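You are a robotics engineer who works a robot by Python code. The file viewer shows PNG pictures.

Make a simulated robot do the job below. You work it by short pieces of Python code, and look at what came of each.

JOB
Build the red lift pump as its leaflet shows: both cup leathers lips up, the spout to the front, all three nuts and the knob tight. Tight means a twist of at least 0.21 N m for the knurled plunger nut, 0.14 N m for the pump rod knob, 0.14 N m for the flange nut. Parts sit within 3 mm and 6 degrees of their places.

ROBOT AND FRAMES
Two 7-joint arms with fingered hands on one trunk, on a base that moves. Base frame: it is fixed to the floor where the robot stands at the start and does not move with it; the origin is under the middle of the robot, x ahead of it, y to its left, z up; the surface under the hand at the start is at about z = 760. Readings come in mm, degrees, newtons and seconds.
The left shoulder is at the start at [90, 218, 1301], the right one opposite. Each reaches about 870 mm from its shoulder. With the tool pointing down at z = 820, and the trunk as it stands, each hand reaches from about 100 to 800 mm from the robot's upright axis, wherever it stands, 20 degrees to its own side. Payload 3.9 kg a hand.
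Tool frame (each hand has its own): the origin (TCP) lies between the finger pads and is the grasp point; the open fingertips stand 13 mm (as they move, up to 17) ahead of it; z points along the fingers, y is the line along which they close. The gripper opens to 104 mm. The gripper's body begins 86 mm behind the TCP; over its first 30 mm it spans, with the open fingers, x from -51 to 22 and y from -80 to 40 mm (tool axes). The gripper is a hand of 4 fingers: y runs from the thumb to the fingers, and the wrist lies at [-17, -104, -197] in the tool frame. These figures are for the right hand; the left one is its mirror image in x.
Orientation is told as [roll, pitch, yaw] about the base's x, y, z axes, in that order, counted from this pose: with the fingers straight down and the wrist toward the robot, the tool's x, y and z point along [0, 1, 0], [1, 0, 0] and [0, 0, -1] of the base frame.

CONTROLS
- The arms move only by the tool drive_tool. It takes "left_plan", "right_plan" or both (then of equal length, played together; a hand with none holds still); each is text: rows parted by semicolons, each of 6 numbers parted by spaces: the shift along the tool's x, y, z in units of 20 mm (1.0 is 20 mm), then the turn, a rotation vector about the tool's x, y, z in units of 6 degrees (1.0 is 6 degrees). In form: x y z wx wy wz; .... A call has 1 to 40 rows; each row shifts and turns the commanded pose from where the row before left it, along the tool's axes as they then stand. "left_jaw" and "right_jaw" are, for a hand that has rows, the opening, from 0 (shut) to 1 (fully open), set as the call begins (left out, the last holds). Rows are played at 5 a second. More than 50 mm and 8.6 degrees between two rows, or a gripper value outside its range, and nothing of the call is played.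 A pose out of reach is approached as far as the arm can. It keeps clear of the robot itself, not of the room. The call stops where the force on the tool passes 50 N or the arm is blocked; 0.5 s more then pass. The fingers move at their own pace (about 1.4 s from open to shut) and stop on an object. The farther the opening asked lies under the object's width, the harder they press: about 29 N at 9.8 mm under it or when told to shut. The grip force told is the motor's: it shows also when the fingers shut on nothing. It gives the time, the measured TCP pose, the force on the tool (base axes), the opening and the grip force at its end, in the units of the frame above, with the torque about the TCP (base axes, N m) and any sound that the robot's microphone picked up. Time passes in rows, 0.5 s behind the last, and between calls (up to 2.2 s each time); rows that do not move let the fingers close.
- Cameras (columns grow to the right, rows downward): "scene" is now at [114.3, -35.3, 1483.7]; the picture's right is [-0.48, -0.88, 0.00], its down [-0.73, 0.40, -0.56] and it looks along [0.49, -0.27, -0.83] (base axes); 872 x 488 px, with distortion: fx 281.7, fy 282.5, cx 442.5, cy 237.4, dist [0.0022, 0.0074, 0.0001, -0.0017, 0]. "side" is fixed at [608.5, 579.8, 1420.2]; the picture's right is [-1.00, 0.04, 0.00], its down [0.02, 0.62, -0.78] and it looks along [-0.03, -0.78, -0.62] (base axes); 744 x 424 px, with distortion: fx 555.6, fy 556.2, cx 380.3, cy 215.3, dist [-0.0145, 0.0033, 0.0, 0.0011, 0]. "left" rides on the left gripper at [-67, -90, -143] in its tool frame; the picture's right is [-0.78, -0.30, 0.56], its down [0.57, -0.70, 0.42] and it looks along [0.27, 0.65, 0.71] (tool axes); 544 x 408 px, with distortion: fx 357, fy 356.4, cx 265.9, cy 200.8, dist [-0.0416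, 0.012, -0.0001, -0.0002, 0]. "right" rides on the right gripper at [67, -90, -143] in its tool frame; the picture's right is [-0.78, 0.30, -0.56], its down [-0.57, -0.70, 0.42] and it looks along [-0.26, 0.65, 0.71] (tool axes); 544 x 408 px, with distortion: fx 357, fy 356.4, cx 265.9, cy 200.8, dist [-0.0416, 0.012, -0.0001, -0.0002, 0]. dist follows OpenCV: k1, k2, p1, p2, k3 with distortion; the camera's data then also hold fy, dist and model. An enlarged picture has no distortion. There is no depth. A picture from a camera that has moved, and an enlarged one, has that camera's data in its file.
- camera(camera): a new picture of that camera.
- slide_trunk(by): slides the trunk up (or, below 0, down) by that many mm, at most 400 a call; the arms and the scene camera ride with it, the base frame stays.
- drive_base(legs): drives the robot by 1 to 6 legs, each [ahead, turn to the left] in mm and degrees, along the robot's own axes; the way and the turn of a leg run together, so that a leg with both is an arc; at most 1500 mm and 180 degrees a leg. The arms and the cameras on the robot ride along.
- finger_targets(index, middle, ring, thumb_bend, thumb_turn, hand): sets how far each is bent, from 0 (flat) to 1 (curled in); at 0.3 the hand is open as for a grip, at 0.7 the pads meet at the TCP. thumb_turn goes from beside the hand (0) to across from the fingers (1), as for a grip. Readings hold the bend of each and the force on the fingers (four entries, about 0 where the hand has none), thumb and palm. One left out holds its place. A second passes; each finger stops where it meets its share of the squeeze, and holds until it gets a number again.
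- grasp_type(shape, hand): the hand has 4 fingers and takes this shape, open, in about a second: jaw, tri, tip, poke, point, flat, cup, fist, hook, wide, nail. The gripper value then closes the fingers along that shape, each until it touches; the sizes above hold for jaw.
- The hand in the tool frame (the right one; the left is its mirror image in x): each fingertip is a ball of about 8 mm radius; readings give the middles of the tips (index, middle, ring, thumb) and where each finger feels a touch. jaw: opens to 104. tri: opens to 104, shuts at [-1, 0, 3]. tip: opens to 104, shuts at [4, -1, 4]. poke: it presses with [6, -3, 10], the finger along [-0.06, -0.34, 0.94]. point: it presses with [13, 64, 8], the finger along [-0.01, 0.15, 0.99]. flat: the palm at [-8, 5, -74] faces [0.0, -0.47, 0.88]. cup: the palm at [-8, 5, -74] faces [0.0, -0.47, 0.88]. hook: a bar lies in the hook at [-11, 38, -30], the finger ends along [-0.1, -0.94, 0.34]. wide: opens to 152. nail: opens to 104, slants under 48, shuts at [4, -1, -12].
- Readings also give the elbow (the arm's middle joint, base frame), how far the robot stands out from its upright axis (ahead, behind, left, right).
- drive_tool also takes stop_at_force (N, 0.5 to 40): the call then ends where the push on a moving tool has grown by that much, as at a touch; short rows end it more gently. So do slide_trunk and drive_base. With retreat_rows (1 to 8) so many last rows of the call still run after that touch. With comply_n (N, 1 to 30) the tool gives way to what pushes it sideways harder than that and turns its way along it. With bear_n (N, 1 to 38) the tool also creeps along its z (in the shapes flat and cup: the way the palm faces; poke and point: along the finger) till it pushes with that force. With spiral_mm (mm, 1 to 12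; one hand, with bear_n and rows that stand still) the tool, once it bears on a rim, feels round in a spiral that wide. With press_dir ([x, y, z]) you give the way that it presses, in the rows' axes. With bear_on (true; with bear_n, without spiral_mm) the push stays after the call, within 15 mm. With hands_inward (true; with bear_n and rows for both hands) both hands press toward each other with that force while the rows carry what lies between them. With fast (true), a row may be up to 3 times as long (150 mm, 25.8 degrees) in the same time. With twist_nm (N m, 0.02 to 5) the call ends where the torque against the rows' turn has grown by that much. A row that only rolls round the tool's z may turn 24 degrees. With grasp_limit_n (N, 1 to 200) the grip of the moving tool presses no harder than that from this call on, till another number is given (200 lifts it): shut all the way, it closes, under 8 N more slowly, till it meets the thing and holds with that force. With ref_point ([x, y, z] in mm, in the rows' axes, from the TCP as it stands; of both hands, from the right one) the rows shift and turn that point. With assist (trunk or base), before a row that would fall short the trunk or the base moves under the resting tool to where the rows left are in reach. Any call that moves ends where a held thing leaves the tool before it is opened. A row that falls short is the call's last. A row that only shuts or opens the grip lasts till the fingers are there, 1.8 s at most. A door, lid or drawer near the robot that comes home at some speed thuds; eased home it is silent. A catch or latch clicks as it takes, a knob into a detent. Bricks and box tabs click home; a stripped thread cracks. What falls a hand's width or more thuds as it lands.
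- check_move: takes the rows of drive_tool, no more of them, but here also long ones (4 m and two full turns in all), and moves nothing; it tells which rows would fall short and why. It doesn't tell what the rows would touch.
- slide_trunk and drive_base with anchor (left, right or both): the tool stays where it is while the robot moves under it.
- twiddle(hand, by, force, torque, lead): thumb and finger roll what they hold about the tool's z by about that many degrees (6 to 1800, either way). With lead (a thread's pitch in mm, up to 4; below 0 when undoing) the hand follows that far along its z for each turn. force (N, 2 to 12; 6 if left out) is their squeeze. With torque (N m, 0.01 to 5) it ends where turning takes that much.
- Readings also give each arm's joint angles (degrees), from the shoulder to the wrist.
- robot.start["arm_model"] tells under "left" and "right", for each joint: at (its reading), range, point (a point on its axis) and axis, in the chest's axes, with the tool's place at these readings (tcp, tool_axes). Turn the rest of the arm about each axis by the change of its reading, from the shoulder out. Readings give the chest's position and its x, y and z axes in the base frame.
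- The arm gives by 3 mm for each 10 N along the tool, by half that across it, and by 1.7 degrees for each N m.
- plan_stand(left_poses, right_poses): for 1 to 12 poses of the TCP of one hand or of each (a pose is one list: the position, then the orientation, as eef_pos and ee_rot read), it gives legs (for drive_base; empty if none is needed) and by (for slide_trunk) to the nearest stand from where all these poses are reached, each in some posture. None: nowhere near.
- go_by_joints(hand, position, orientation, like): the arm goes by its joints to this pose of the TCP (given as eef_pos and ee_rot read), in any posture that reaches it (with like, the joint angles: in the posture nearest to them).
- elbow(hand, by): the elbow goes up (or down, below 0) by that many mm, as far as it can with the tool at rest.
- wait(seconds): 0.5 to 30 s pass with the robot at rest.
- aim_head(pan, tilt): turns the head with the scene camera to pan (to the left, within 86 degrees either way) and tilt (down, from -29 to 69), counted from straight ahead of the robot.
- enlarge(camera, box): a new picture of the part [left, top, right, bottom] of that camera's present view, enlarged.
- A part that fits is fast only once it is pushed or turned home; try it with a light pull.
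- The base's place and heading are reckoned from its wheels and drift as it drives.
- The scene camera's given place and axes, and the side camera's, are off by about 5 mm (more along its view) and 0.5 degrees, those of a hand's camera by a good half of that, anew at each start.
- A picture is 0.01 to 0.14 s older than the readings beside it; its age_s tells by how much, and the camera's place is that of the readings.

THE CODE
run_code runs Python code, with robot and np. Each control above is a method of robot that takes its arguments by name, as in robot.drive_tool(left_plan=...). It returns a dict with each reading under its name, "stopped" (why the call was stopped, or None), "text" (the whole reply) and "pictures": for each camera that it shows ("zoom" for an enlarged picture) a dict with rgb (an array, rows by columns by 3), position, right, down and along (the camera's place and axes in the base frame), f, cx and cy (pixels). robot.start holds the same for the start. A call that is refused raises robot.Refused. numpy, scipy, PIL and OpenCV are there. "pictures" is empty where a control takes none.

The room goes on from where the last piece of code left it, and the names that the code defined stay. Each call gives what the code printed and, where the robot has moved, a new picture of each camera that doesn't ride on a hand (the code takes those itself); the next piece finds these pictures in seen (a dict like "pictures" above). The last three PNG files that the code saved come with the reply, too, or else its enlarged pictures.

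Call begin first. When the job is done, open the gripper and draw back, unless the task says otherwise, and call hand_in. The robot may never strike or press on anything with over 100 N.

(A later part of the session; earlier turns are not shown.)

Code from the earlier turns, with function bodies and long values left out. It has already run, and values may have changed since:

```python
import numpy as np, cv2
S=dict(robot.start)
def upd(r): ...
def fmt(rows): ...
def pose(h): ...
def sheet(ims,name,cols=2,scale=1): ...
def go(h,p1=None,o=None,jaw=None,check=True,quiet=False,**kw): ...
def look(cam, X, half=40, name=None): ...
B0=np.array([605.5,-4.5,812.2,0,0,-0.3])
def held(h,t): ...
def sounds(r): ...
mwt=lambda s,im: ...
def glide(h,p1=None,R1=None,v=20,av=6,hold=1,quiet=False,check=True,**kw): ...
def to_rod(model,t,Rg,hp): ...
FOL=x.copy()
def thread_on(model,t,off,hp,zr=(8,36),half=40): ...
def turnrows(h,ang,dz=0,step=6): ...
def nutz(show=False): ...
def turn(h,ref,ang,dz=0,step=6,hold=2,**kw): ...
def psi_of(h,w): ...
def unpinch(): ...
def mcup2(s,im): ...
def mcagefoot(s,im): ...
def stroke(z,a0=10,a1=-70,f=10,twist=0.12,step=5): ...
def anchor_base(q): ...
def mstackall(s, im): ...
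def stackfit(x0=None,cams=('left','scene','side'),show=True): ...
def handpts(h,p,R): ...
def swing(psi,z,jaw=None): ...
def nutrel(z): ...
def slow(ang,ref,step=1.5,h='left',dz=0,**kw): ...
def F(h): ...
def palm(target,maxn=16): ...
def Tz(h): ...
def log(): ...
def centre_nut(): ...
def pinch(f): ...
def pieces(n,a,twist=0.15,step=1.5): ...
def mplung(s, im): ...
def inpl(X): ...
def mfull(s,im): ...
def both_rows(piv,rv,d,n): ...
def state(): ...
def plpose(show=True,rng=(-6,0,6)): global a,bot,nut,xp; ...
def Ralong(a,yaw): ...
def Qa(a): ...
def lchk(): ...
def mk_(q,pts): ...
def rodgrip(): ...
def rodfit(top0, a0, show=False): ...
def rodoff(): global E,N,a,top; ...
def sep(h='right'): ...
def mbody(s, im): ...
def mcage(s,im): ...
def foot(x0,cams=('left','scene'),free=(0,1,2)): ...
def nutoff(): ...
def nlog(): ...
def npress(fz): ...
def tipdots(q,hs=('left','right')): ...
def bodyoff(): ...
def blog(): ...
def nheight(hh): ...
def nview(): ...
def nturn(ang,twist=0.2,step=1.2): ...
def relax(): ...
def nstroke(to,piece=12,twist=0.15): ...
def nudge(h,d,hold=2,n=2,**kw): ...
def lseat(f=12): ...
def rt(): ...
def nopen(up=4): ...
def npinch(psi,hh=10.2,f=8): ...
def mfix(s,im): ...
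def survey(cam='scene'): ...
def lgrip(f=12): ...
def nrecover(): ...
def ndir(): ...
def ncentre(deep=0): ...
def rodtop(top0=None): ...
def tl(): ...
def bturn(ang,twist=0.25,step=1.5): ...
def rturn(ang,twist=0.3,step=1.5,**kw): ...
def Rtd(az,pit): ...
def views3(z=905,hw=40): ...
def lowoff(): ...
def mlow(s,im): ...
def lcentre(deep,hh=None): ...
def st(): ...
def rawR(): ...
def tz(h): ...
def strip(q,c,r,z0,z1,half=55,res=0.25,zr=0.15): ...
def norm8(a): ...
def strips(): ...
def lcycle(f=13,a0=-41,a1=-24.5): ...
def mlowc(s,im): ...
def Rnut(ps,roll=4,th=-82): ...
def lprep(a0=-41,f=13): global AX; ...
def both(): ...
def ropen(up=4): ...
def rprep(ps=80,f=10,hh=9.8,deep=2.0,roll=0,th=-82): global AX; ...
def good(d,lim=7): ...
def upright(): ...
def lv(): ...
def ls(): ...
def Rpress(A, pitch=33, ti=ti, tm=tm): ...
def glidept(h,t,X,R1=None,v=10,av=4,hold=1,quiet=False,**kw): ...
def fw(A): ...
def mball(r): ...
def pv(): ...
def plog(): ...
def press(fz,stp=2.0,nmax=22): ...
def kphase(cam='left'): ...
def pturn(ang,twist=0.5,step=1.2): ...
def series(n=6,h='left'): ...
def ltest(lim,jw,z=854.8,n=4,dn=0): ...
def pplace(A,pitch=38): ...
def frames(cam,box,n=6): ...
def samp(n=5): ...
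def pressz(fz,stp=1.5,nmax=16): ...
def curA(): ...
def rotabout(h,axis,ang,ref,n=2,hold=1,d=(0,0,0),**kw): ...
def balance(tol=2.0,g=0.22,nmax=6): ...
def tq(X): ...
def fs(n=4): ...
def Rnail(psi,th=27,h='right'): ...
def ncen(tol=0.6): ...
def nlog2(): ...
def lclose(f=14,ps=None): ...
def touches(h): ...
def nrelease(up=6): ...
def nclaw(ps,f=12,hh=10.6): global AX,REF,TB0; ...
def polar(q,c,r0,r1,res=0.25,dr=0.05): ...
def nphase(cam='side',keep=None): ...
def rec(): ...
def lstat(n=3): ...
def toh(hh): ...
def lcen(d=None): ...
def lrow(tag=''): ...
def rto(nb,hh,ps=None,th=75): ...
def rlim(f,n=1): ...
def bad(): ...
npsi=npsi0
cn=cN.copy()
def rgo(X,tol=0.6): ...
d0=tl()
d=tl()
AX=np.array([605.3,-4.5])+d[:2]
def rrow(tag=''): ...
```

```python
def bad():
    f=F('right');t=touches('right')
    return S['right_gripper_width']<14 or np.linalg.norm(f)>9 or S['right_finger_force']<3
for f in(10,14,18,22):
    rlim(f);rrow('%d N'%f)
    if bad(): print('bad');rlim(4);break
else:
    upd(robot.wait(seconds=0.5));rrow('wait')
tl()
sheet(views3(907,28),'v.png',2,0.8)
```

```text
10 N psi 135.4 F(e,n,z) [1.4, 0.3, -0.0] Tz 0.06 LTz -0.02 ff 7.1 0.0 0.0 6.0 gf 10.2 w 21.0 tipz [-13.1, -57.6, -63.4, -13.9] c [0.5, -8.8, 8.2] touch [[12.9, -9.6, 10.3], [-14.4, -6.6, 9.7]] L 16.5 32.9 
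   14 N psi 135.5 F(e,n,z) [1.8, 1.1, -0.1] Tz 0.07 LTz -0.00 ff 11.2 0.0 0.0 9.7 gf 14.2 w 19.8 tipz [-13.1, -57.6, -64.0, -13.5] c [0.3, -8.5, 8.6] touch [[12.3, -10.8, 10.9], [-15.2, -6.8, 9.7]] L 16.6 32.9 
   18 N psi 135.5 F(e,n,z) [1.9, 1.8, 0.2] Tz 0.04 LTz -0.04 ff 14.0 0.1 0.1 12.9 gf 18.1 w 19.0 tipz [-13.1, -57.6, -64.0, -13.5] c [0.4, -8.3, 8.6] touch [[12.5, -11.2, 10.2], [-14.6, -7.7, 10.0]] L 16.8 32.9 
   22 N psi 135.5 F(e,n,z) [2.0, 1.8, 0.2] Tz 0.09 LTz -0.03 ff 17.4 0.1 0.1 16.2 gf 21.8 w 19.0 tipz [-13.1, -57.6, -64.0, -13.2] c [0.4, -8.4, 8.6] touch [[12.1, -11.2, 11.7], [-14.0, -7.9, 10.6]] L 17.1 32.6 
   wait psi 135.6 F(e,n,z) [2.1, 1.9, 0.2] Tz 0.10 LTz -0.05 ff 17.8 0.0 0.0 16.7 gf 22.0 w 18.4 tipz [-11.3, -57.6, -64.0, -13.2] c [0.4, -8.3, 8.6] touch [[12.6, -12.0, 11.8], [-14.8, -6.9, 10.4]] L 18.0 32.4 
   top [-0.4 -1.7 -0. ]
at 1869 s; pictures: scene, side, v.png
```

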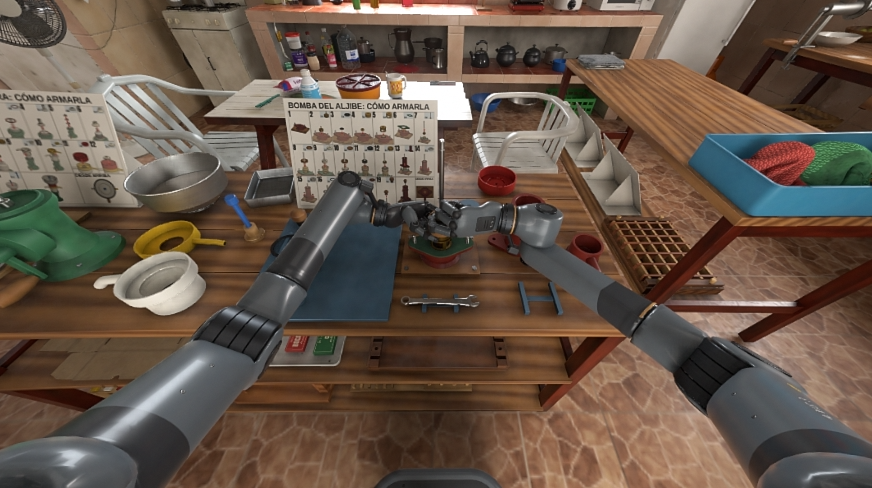

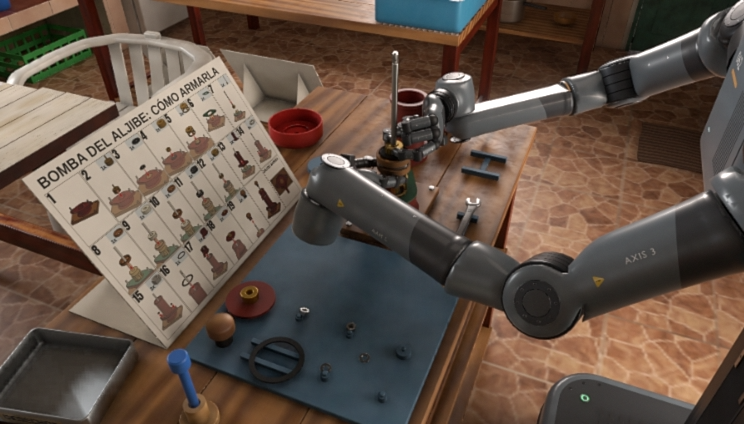

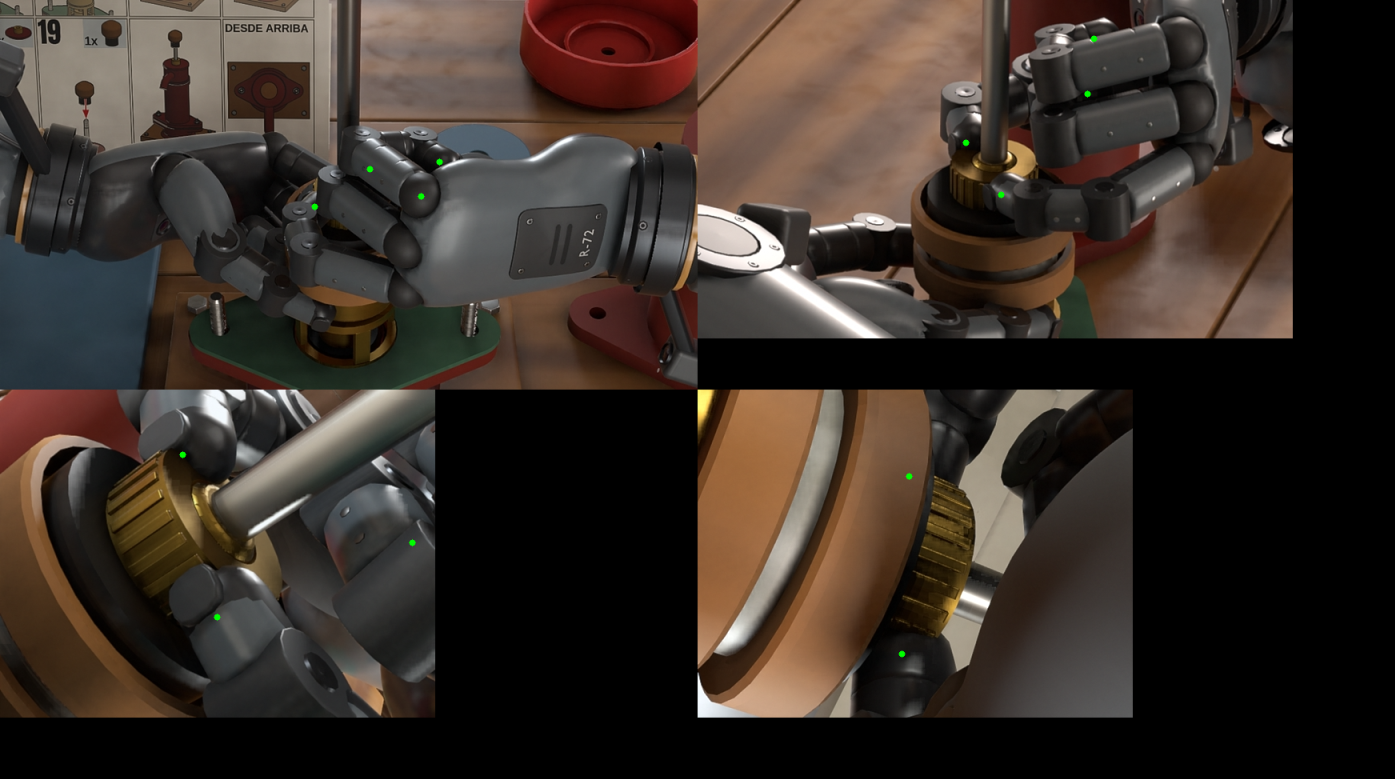

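```python
upd(robot.drive_tool(left_plan=fmt([np.zeros(6)]),grasp_limit_n=24));rlim(26);rrow('firm')
p,R=pose('right');REF=R.T@(np.r_[AX+[0.5,0.3],held('right',cn)[2]]-p);print(REF)
def tzs():
    return tq(np.r_[AX,909])[2],tz('left')
for k in range(5):
    r=rotabout('right',[0,0,1],-3,REF,n=2,hold=1,twist_nm=0.3);sounds(r);rrow('turn')
    a,b=tzs()
    if bad(): print('bad');rlim(4);break
    if (a-b)/2>0.27 or r['stopped']: break
tl()
sheet(views3(907,28),'v.png',2,0.8)
```

```text
firm psi 135.6 F(e,n,z) [2.2, 2.2, -0.3] Tz 0.05 LTz -0.10 ff 21.0 0.1 0.1 19.8 gf 26.1 w 18.3 tipz [-11.3, -57.6, -64.0, -13.2] c [0.4, -8.3, 8.6] touch [[12.3, -11.5, 11.3], [-13.8, -7.1, 10.0]] L 22.4 31.6 
[  5.62  -1.   -16.49]
   turn psi 132.5 F(e,n,z) [2.5, -0.2, 0.8] Tz 0.22 LTz -0.16 ff 21.4 0.0 0.1 21.3 gf 26.1 w 18.4 tipz [-11.8, -57.6, -64.0, -13.2] c [0.6, -8.5, 8.2] touch [[12.5, -10.4, 10.1], [-14.3, -6.7, 9.8]] L 24.0 31.6 
   turn psi 129.8 F(e,n,z) [3.4, -0.0, -0.1] Tz 0.24 LTz -0.25 ff 22.6 0.1 0.0 21.6 gf 25.4 w 18.3 tipz [-11.8, -57.6, -64.0, -13.2] c [-0.3, -9.2, 9.4] touch [[10.9, -10.5, 11.9], [-16.8, -5.2, 11.5]] L 25.6 31.6 
   turn psi 126.7 F(e,n,z) [3.1, -1.8, -0.4] Tz 0.35 LTz -0.28 ff 24.0 0.0 0.1 23.7 gf 26.2 w 18.1 tipz [-11.8, -57.6, -64.0, -12.7] c [0.3, -9.0, 9.3] touch [[11.8, -10.8, 12.0], [-17.1, -5.2, 11.5]] L 25.8 31.6 
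   top [-0.2 -2.9  0. ]
at 1872 s; pictures: scene, side, v.png
```

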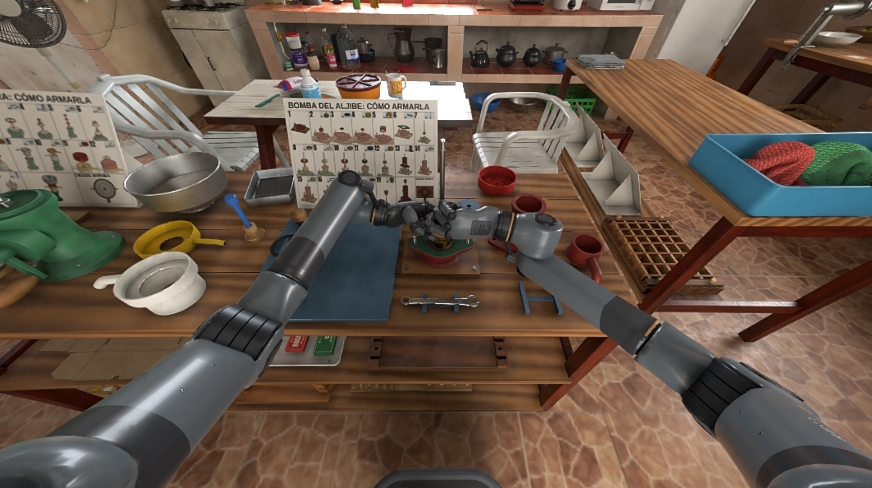

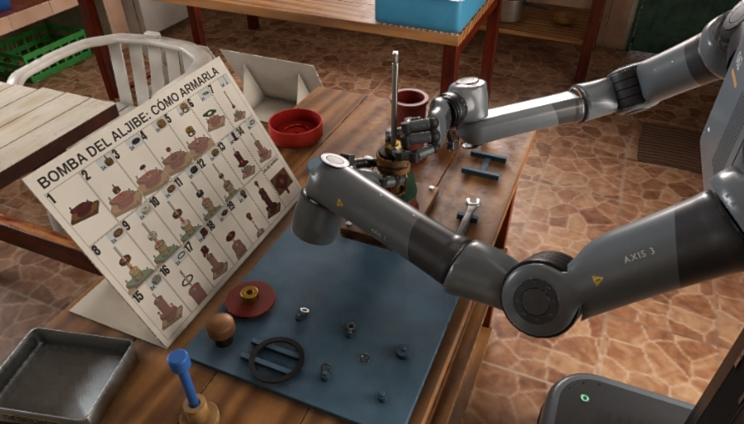

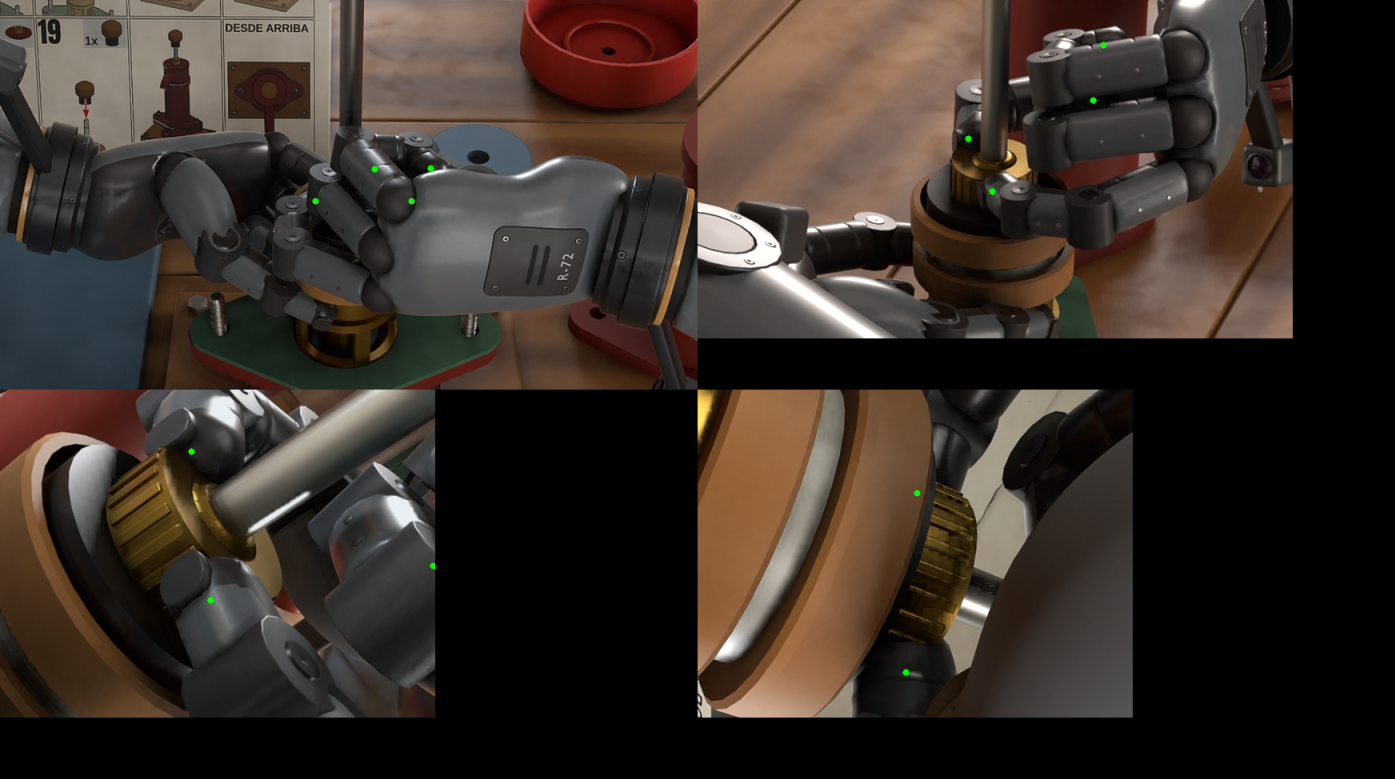

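```python
o=[]
for k in range(6):
    upd(robot.wait(seconds=0.5));o.append(tzs())
o=np.array(o);print(o.T.round(2),o.mean(0).round(3));rrow('held')
if (o.mean(0)[0]-o.mean(0)[1])/2<0.3:
    r=rotabout('right',[0,0,1],-3,REF,n=2,hold=1,twist_nm=0.15);sounds(r);rrow('turn')
    o=[]
    for k in range(5):
        upd(robot.wait(seconds=0.5));o.append(tzs())
    o=np.array(o);print(o.T.round(2),o.mean(0).round(3));rrow('held')
tl()
sheet(views3(907,28),'v.png',2,0.8)
```

```text
[[ 0.36  0.07  0.07  0.1   0.08  0.07]
 [-0.32 -0.04 -0.08 -0.13 -0.08 -0.07]] [ 0.13 -0.12]
   held psi 126.2 F(e,n,z) [1.4, -2.9, 0.4] Tz 0.07 LTz -0.07 ff 23.0 0.1 0.0 22.5 gf 26.0 w 16.3 tipz [-11.9, -57.6, -64.0, -13.0] c [0.5, -9.9, 8.8] touch [[14.1, -6.1, 9.6], [-14.4, -5.5, 11.8]] L 23.8 31.2 
   turn psi 123.4 F(e,n,z) [1.3, -3.4, 0.2] Tz 0.09 LTz -0.10 ff 22.4 0.0 0.0 21.7 gf 26.0 w 16.0 tipz [-11.9, -57.6, -64.0, -13.0] c [-0.7, -7.8, 9.1] touch [[13.5, -4.7, 8.4], [-16.3, -2.6, 11.1]] L 24.0 31.2 
[[ 0.12  0.1   0.1   0.11  0.11]
 [-0.13 -0.15 -0.09 -0.1  -0.09]] [ 0.11 -0.11]
   held psi 123.3 F(e,n,z) [2.0, -2.6, 0.3] Tz 0.11 LTz -0.09 ff 22.5 0.0 0.0 21.9 gf 26.6 w 15.9 tipz [-11.9, -57.6, -64.0, -13.0] c [-0.6, -7.8, 9.1] touch [[13.3, -4.5, 9.3], [-15.5, -2.8, 11.9]] L 24.0 31.2 
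   top [-7.8 -8.4  0.8]
at 1879 s; pictures: scene, side, v.png
```

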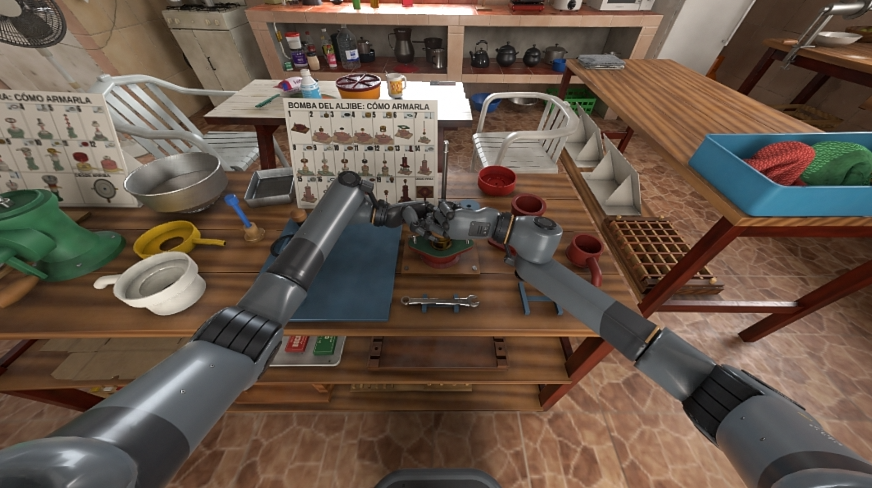

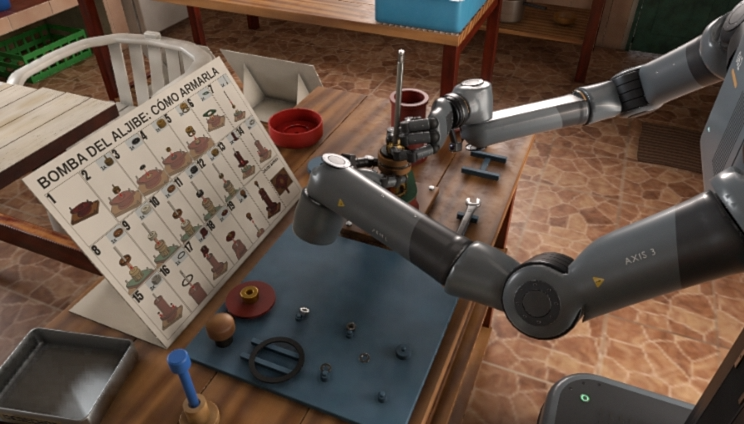

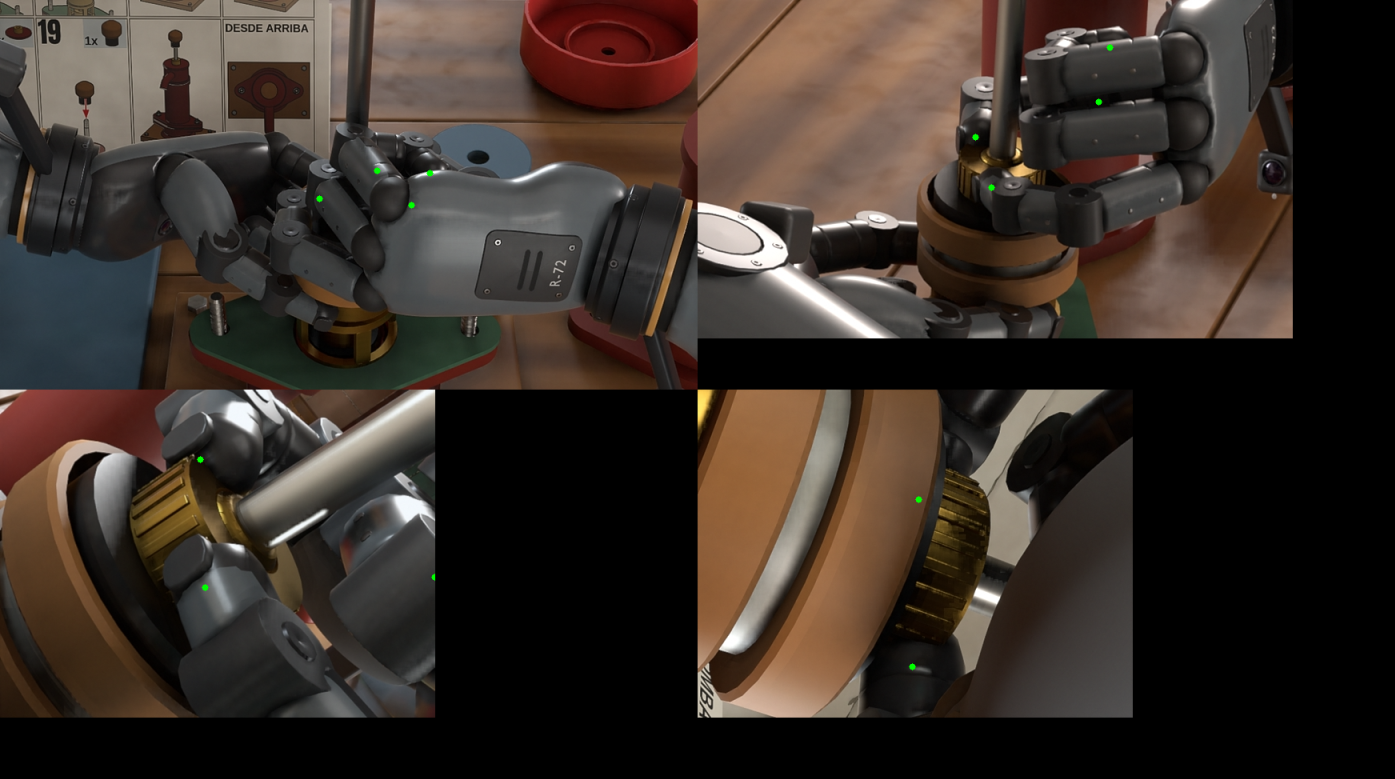

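```python
print([k for k in S.keys() if 'row' not in k]);print({k:v for k,v in S.items() if any(w in k.lower() for w in('sound','heard','micro','crack'))})
go('right',jaw=0.33,check=False,quiet=True,hold=2);rrow('open');tl()
print(S['text'][-400:])
sheet(views3(905,30),'v.png',2,0.9)
```

```text
['stopped', 'text', 'clock', 'left_eef_pos', 'left_ee_rot', 'left_contact_force', 'left_torque', 'left_gripper_width', 'left_finger_force', 'left_shape', 'left_bend', 'left_finger forces', 'left_fingertips', 'left_joint angles', 'left_elbow', 'right_eef_pos', 'right_ee_rot', 'right_contact_force', 'right_torque', 'right_gripper_width', 'right_finger_force', 'right_shape', 'right_bend', 'right_finger forces', 'right_fingertips', 'right_joint angles', 'right_elbow', 'trunk travel left (down, up)', 'robot x, y, heading', 'stands out', 'chest position', 'chest axes', 'head pan, tilt', 'pictures', 'arm_model', "left joints allow a turn about the tool's z of", 'left_mean force', 'right_mean force', 'left hand out of reach, approached as far as the arm can', "right joints allow a turn about the tool's z of", 'left_touch', '_head', 'right_touch', 'right_still pressing with', 'stops so far', 'right hand out of reach, approached as far as the arm can']
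{}
   open psi 123.2 F(e,n,z) [0.8, -0.9, -0.6] Tz -0.01 LTz -0.02 ff 0.1 0.1 0.1 0.0 gf 0.0 w 36.2 tipz [-12.3, -46.6, -54.4, -13.4] c [-1.0, -7.2, 8.9] touch [] L 24.1 31.2 
   top [-0.9 -2.5 -0.1]
48.7, -438.3, 914.9]
right joints allow a turn about the tool's z of: [100.0, -230.0]
trunk travel left (down, up): [-566.0, 374.0]
robot x, y, heading: [0.1, 2.2, -24.1]
stands out: [694.0, 242.0, 346.0, 460.0]
chest position: [-1.0, -1.0, 1113.4]
chest axes: [[0.9139, -0.406, -0.0001], [0.406, 0.9139, 0.0002], [0.0, -0.0002, 1.0]]
head pan, tilt: [-0.1, 46.1]
stops so far: 3, the hardest at 91 N
at 1881 s; pictures: scene, side, v.png
```

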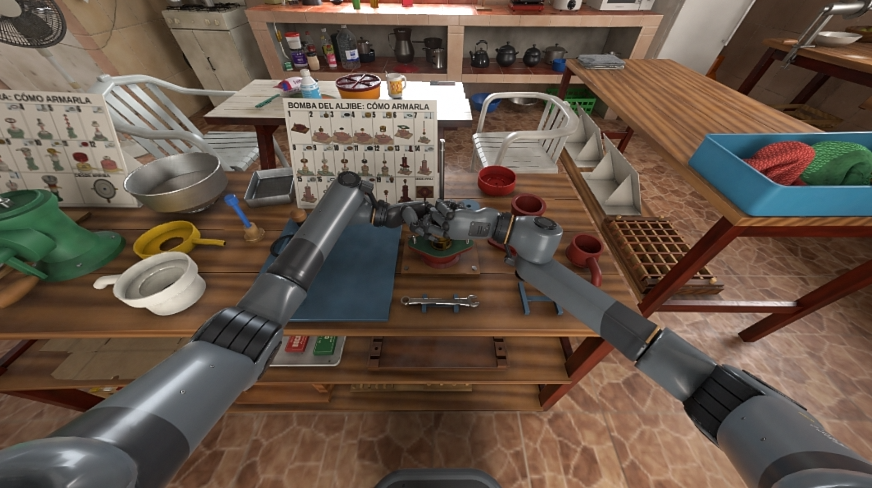

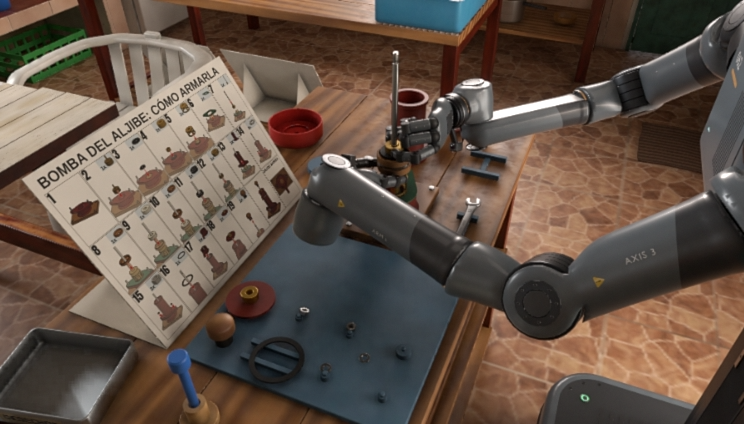

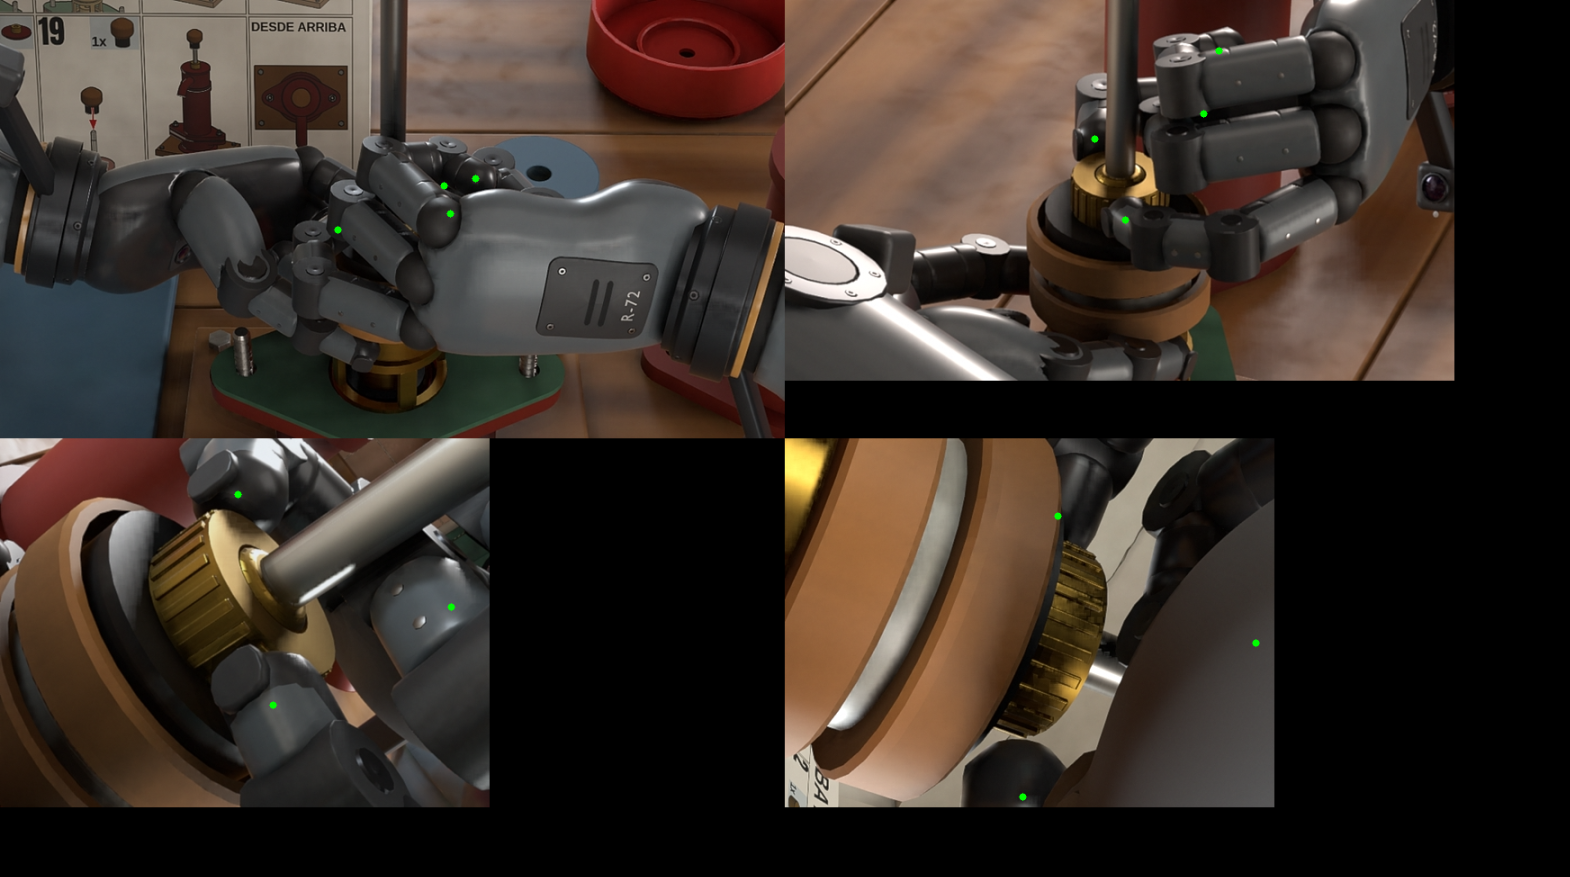

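```python
d=tl();AX=np.array([605.3,-4.5])+np.array([-1.6,-2.3])
glidept('right',cn,np.r_[AX+fw(45)[:2]*6.5,FOL[2]+8.8],Rnail(136,-85),v=3,av=3,stop_at_force=4,quiet=True)
rgo(np.r_[AX+fw(46)[:2]*7.5,FOL[2]+8.6]);rrow('at')
go('right',jaw=0.02,check=False,quiet=True,hold=2,grasp_limit_n=6);rrow('6N')
okk=True
for f in(12,18,24,27):
    rlim(f);rrow('%d N'%f)
    if bad(): print('bad');rlim(4);okk=False;break
K=[]
if okk:
    p,R=pose('right');REF=R.T@(np.r_[AX+[0.5,0.3],held('right',cn)[2]]-p)
    K.append(look('left',np.r_[AX,907],20)['rgb'])
    for k in range(6):
        r=rotabout('right',[0,0,1],-2.5,REF,n=2,hold=1,twist_nm=0.3);sounds(r);rrow('turn');a,b=tzs()
        K.append(look('left',np.r_[AX,907],20)['rgb'])
        if bad(): print('bad');break
        if (a-b)/2>0.25 or r['stopped']: break
    sounds(upd(robot.wait(seconds=0.5)));rrow('held')
go('right',jaw=0.33,check=False,quiet=True,hold=2);rrow('open');tl()
if K: sheet(K,'v.png',3,0.9)
```

```text
top [-0.9 -2.5 -0.1]
   at psi 135.9 F(e,n,z) [0.6, -0.1, 0.6] Tz -0.01 LTz 0.05 ff 0.1 0.0 0.0 0.2 gf 0.0 w 35.6 tipz [-12.3, -46.6, -53.5, -13.4] c [1.3, -7.2, 8.4] touch [] L 23.5 31.1 
   6N psi 136.0 F(e,n,z) [-1.2, 0.2, -0.1] Tz 0.01 LTz 0.04 ff 4.7 0.0 0.0 6.7 gf 5.9 w 25.2 tipz [-11.9, -52.6, -62.0, -13.1] c [0.8, -7.0, 8.4] touch [[14.7, -3.0, 8.1], [-15.2, -2.8, 10.1]] L 22.8 31.1 
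   12 N psi 136.0 F(e,n,z) [-2.1, 0.3, 0.0] Tz 0.03 LTz 0.02 ff 10.4 0.0 0.0 12.2 gf 12.1 w 24.2 tipz [-11.9, -57.4, -63.8, -12.2] c [1.1, -7.1, 8.3] touch [[14.5, -2.9, 7.5], [-14.7, -2.7, 9.6]] L 22.6 31.1 
   18 N psi 136.0 F(e,n,z) [-1.8, 0.6, -0.3] Tz 0.01 LTz 0.05 ff 15.5 0.0 0.0 16.9 gf 17.5 w 23.3 tipz [-12.2, -57.4, -63.8, -12.2] c [1.2, -7.2, 8.2] touch [[14.3, -4.4, 8.5], [-14.1, -3.0, 10.0]] L 22.8 31.1 
   24 N psi 136.0 F(e,n,z) [-1.6, 0.2, 0.4] Tz 0.02 LTz -0.04 ff 20.3 0.1 0.0 22.0 gf 23.7 w 23.0 tipz [-12.2, -57.4, -63.8, -12.2] c [1.0, -7.2, 8.2] touch [[14.8, -3.3, 8.1], [-15.4, -2.9, 8.9]] L 23.2 30.7 
   27 N psi 136.0 F(e,n,z) [-1.8, 0.6, -0.4] Tz 0.05 LTz 0.02 ff 23.2 0.1 0.0 25.0 gf 27.1 w 22.9 tipz [-12.2, -57.4, -63.8, -13.0] c [1.0, -7.3, 8.2] touch [[14.5, -3.6, 8.4], [-15.2, -3.5, 9.0]] L 23.1 30.6 
   turn psi 133.7 F(e,n,z) [-0.3, -0.6, -0.4] Tz 0.07 LTz -0.06 ff 24.6 0.0 0.0 25.2 gf 27.7 w 22.7 tipz [-12.2, -57.4, -63.8, -12.7] c [0.7, -6.9, 7.8] touch [[14.4, -3.7, 6.8], [-16.0, -2.5, 8.4]] L 23.3 30.9 
   turn psi 131.3 F(e,n,z) [0.1, 0.5, 0.6] Tz 0.22 LTz -0.13 ff 21.1 0.0 0.0 23.2 gf 27.5 w 19.7 tipz [-11.6, -57.4, -63.8, -12.6] c [0.5, -7.3, 8.5] touch [[12.3, -8.9, 10.0], [-15.4, -4.3, 9.7]] L 23.4 30.8 
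   turn psi 129.2 F(e,n,z) [0.3, -0.2, -0.8] Tz 0.22 LTz -0.19 ff 22.5 0.0 0.0 24.6 gf 27.0 w 18.5 tipz [-11.6, -57.4, -63.8, -12.6] c [0.9, -7.6, 8.7] touch [[12.3, -9.2, 12.5], [-15.5, -5.8, 9.4]] L 23.9 30.8 
   turn psi 126.8 F(e,n,z) [0.4, -1.4, 0.3] Tz 0.32 LTz -0.27 ff 22.5 0.1 0.1 25.6 gf 26.4 w 17.7 tipz [-11.6, -57.4, -63.8, -12.6] c [0.4, -6.7, 8.6] touch [[11.5, -9.1, 11.0], [-15.4, -3.2, 10.7]] L 23.8 30.2 
   held psi 126.9 F(e,n,z) [0.5, -1.7, 0.2] Tz 0.29 LTz -0.28 ff 22.3 0.0 0.0 25.5 gf 27.4 w 17.7 tipz [-11.6, -57.4, -63.8, -12.6] c [0.4, -6.7, 8.6] touch [[11.5, -8.2, 10.9], [-15.8, -4.0, 10.9]] L 23.9 30.2 
   open psi 126.2 F(e,n,z) [-0.1, -0.3, 0.2] Tz 0.01 LTz -0.07 ff 0.1 0.1 0.0 0.0 gf 0.1 w 34.4 tipz [-11.5, -45.9, -54.2, -13.0] c [0.8, -5.7, 7.8] touch [] L 22.7 30.2 
   top [-0.4 -1.5 -0. ]
at 1895 s; pictures: scene, side, v.png
```

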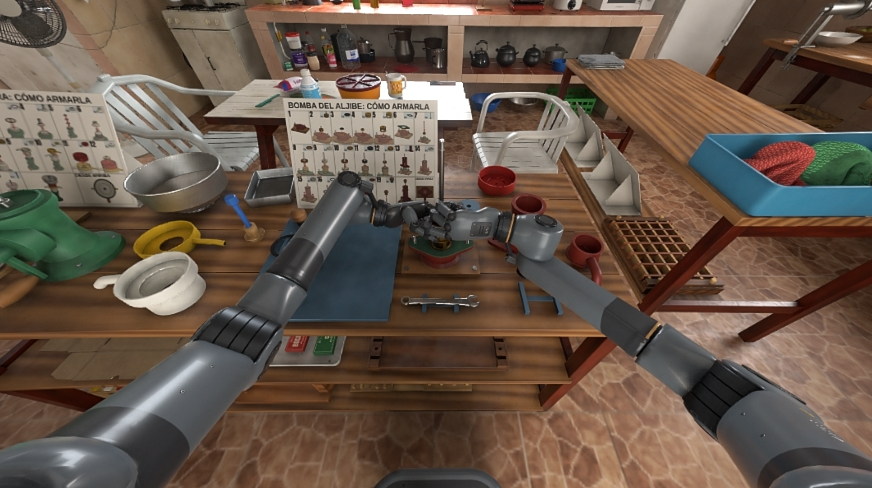

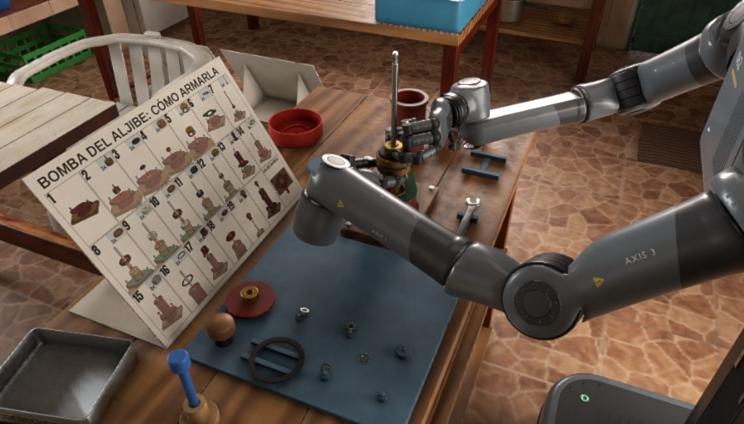

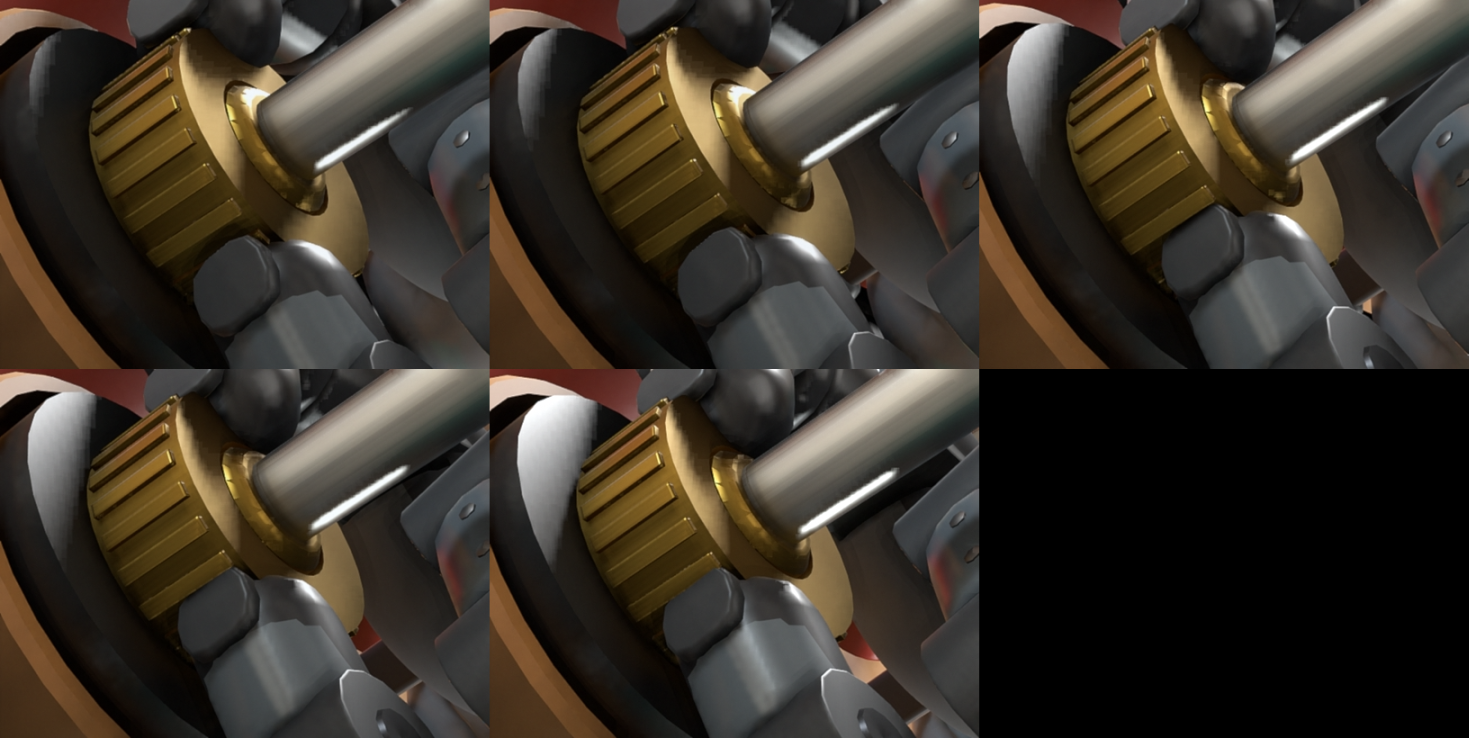

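```python
nudge('right',np.r_[-fw(36)[:2]*5,2],n=3,hold=1,right_jaw=0.45)
p,R=pose('right');glide('right',p+np.r_[-fw(36)[:2]*5,16],v=5,quiet=True,stop_at_force=4)
p,R=pose('right');glide('right',p+np.r_[-fw(36)[:2]*60,25],v=10,quiet=True,stop_at_force=6)
glide('right',[500,-110,1010],Rnail(132,-85),v=20)
go('left',jaw=0.52,check=False,quiet=True,hold=3);tl()
survey('scene');im1=survey.im
sheet([im1,look('side',np.r_[AX,860],70)['rgb']],'v.png',2,1)
```

```text
right p [ 500.  -108.8 1010.7] rpy [-84.8 -10.7 131.3] F [-0.3 -0.  -0.6] T [-0.01 -0.   -0.04] w 46.2 gf 0.0 ff [0.1, 0.0, 0.1, 0.1, 0.0, 0.1] stop: None
   top [-0.5 -1.6 -0. ]
  anchor (array([-1. , -0.5,  1.4]), 79, 0.09)
  gasket [-0.7 -0.9  0.1] 124 0.06
  cage [-2.4 -1.7] 34 0.1
  plunger [-0.4 -1.8] 79 0.13
at 1905 s; pictures: scene, side, v.png
```

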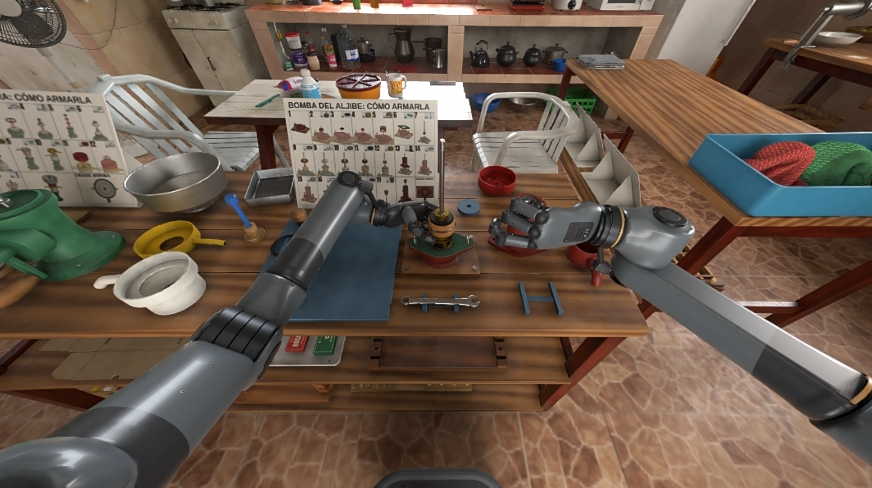

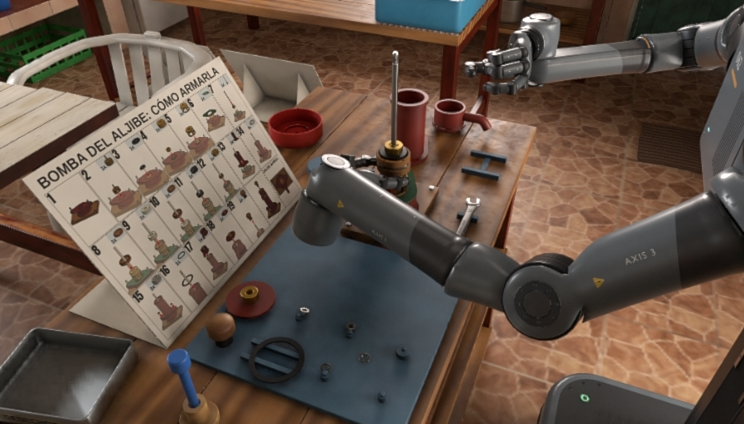

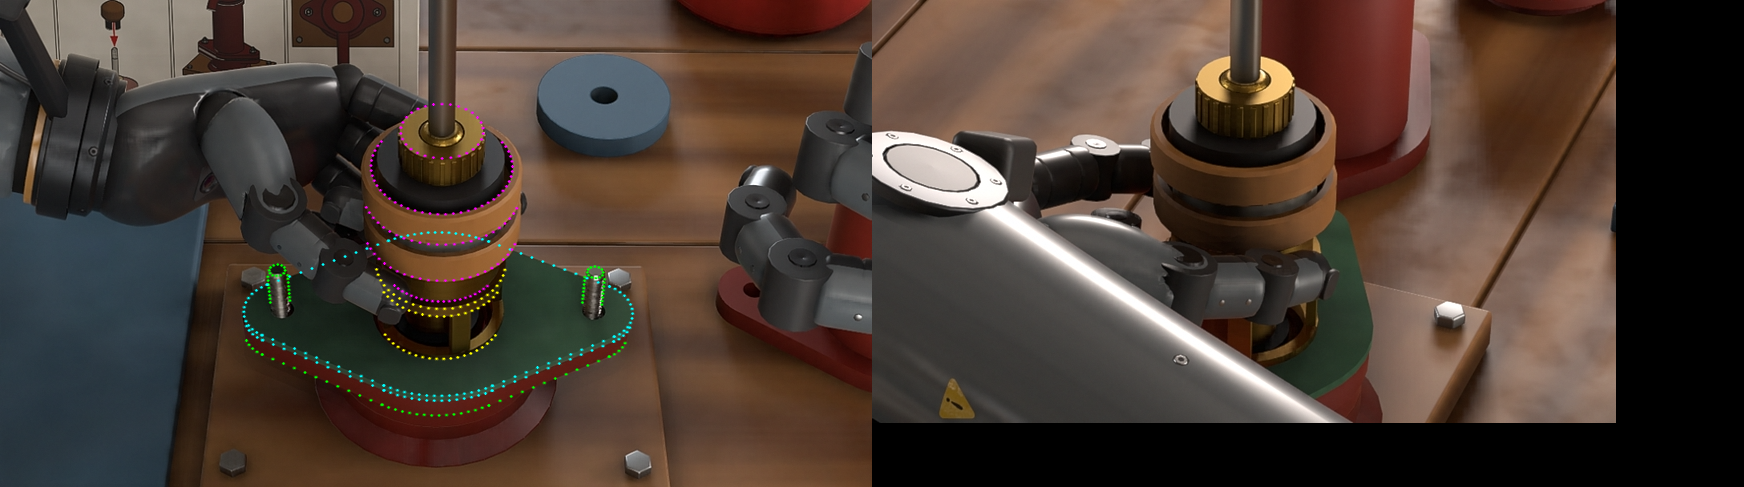

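```python
p,R=pose('left');z=R[:,2].copy();print(z,p);z[2]=0;z/=np.linalg.norm(z)
go('left',jaw=0.62,check=False,quiet=True,hold=1)
glide('left',p-z*45+[0,0,2],v=6,quiet=True,stop_at_force=4);print(S['stopped'])
glide('left',p-z*80+[0,0,25],v=8,stop_at_force=5)
tl();survey('scene');im1=survey.im
C=np.r_[B0[:2],828]
sheet([look('scene',C,40)['rgb'],look('side',C,40)['rgb'],look('left',C,40)['rgb'],look('right',C,40)['rgb']],'v.png',2,1)
```

```text
[-0.61 -0.76 -0.23] [606.35  -5.23 850.3 ]
None
left p [657.3  58.2 877.1] rpy [-76.6   8.9 -36.8] F [-0.2 -0.4 -0.2] T [ 0.   -0.03  0.01] w 66.6 gf 0.0 ff [0.1, 0.1, 0.0, 0.0, 0.0, 0.0] stop: None
   top [-0.5 -1.7 -0.1]
  anchor (array([-0.9, -0.4,  1.3]), 77, 0.08)
  gasket [-0.7 -0.9  0.1] 127 0.06
  cage [-2.4 -1.8] 31 0.12
  plunger [-0.5 -1.9] 78 0.15
at 1912 s; pictures: scene, side, v.png
```

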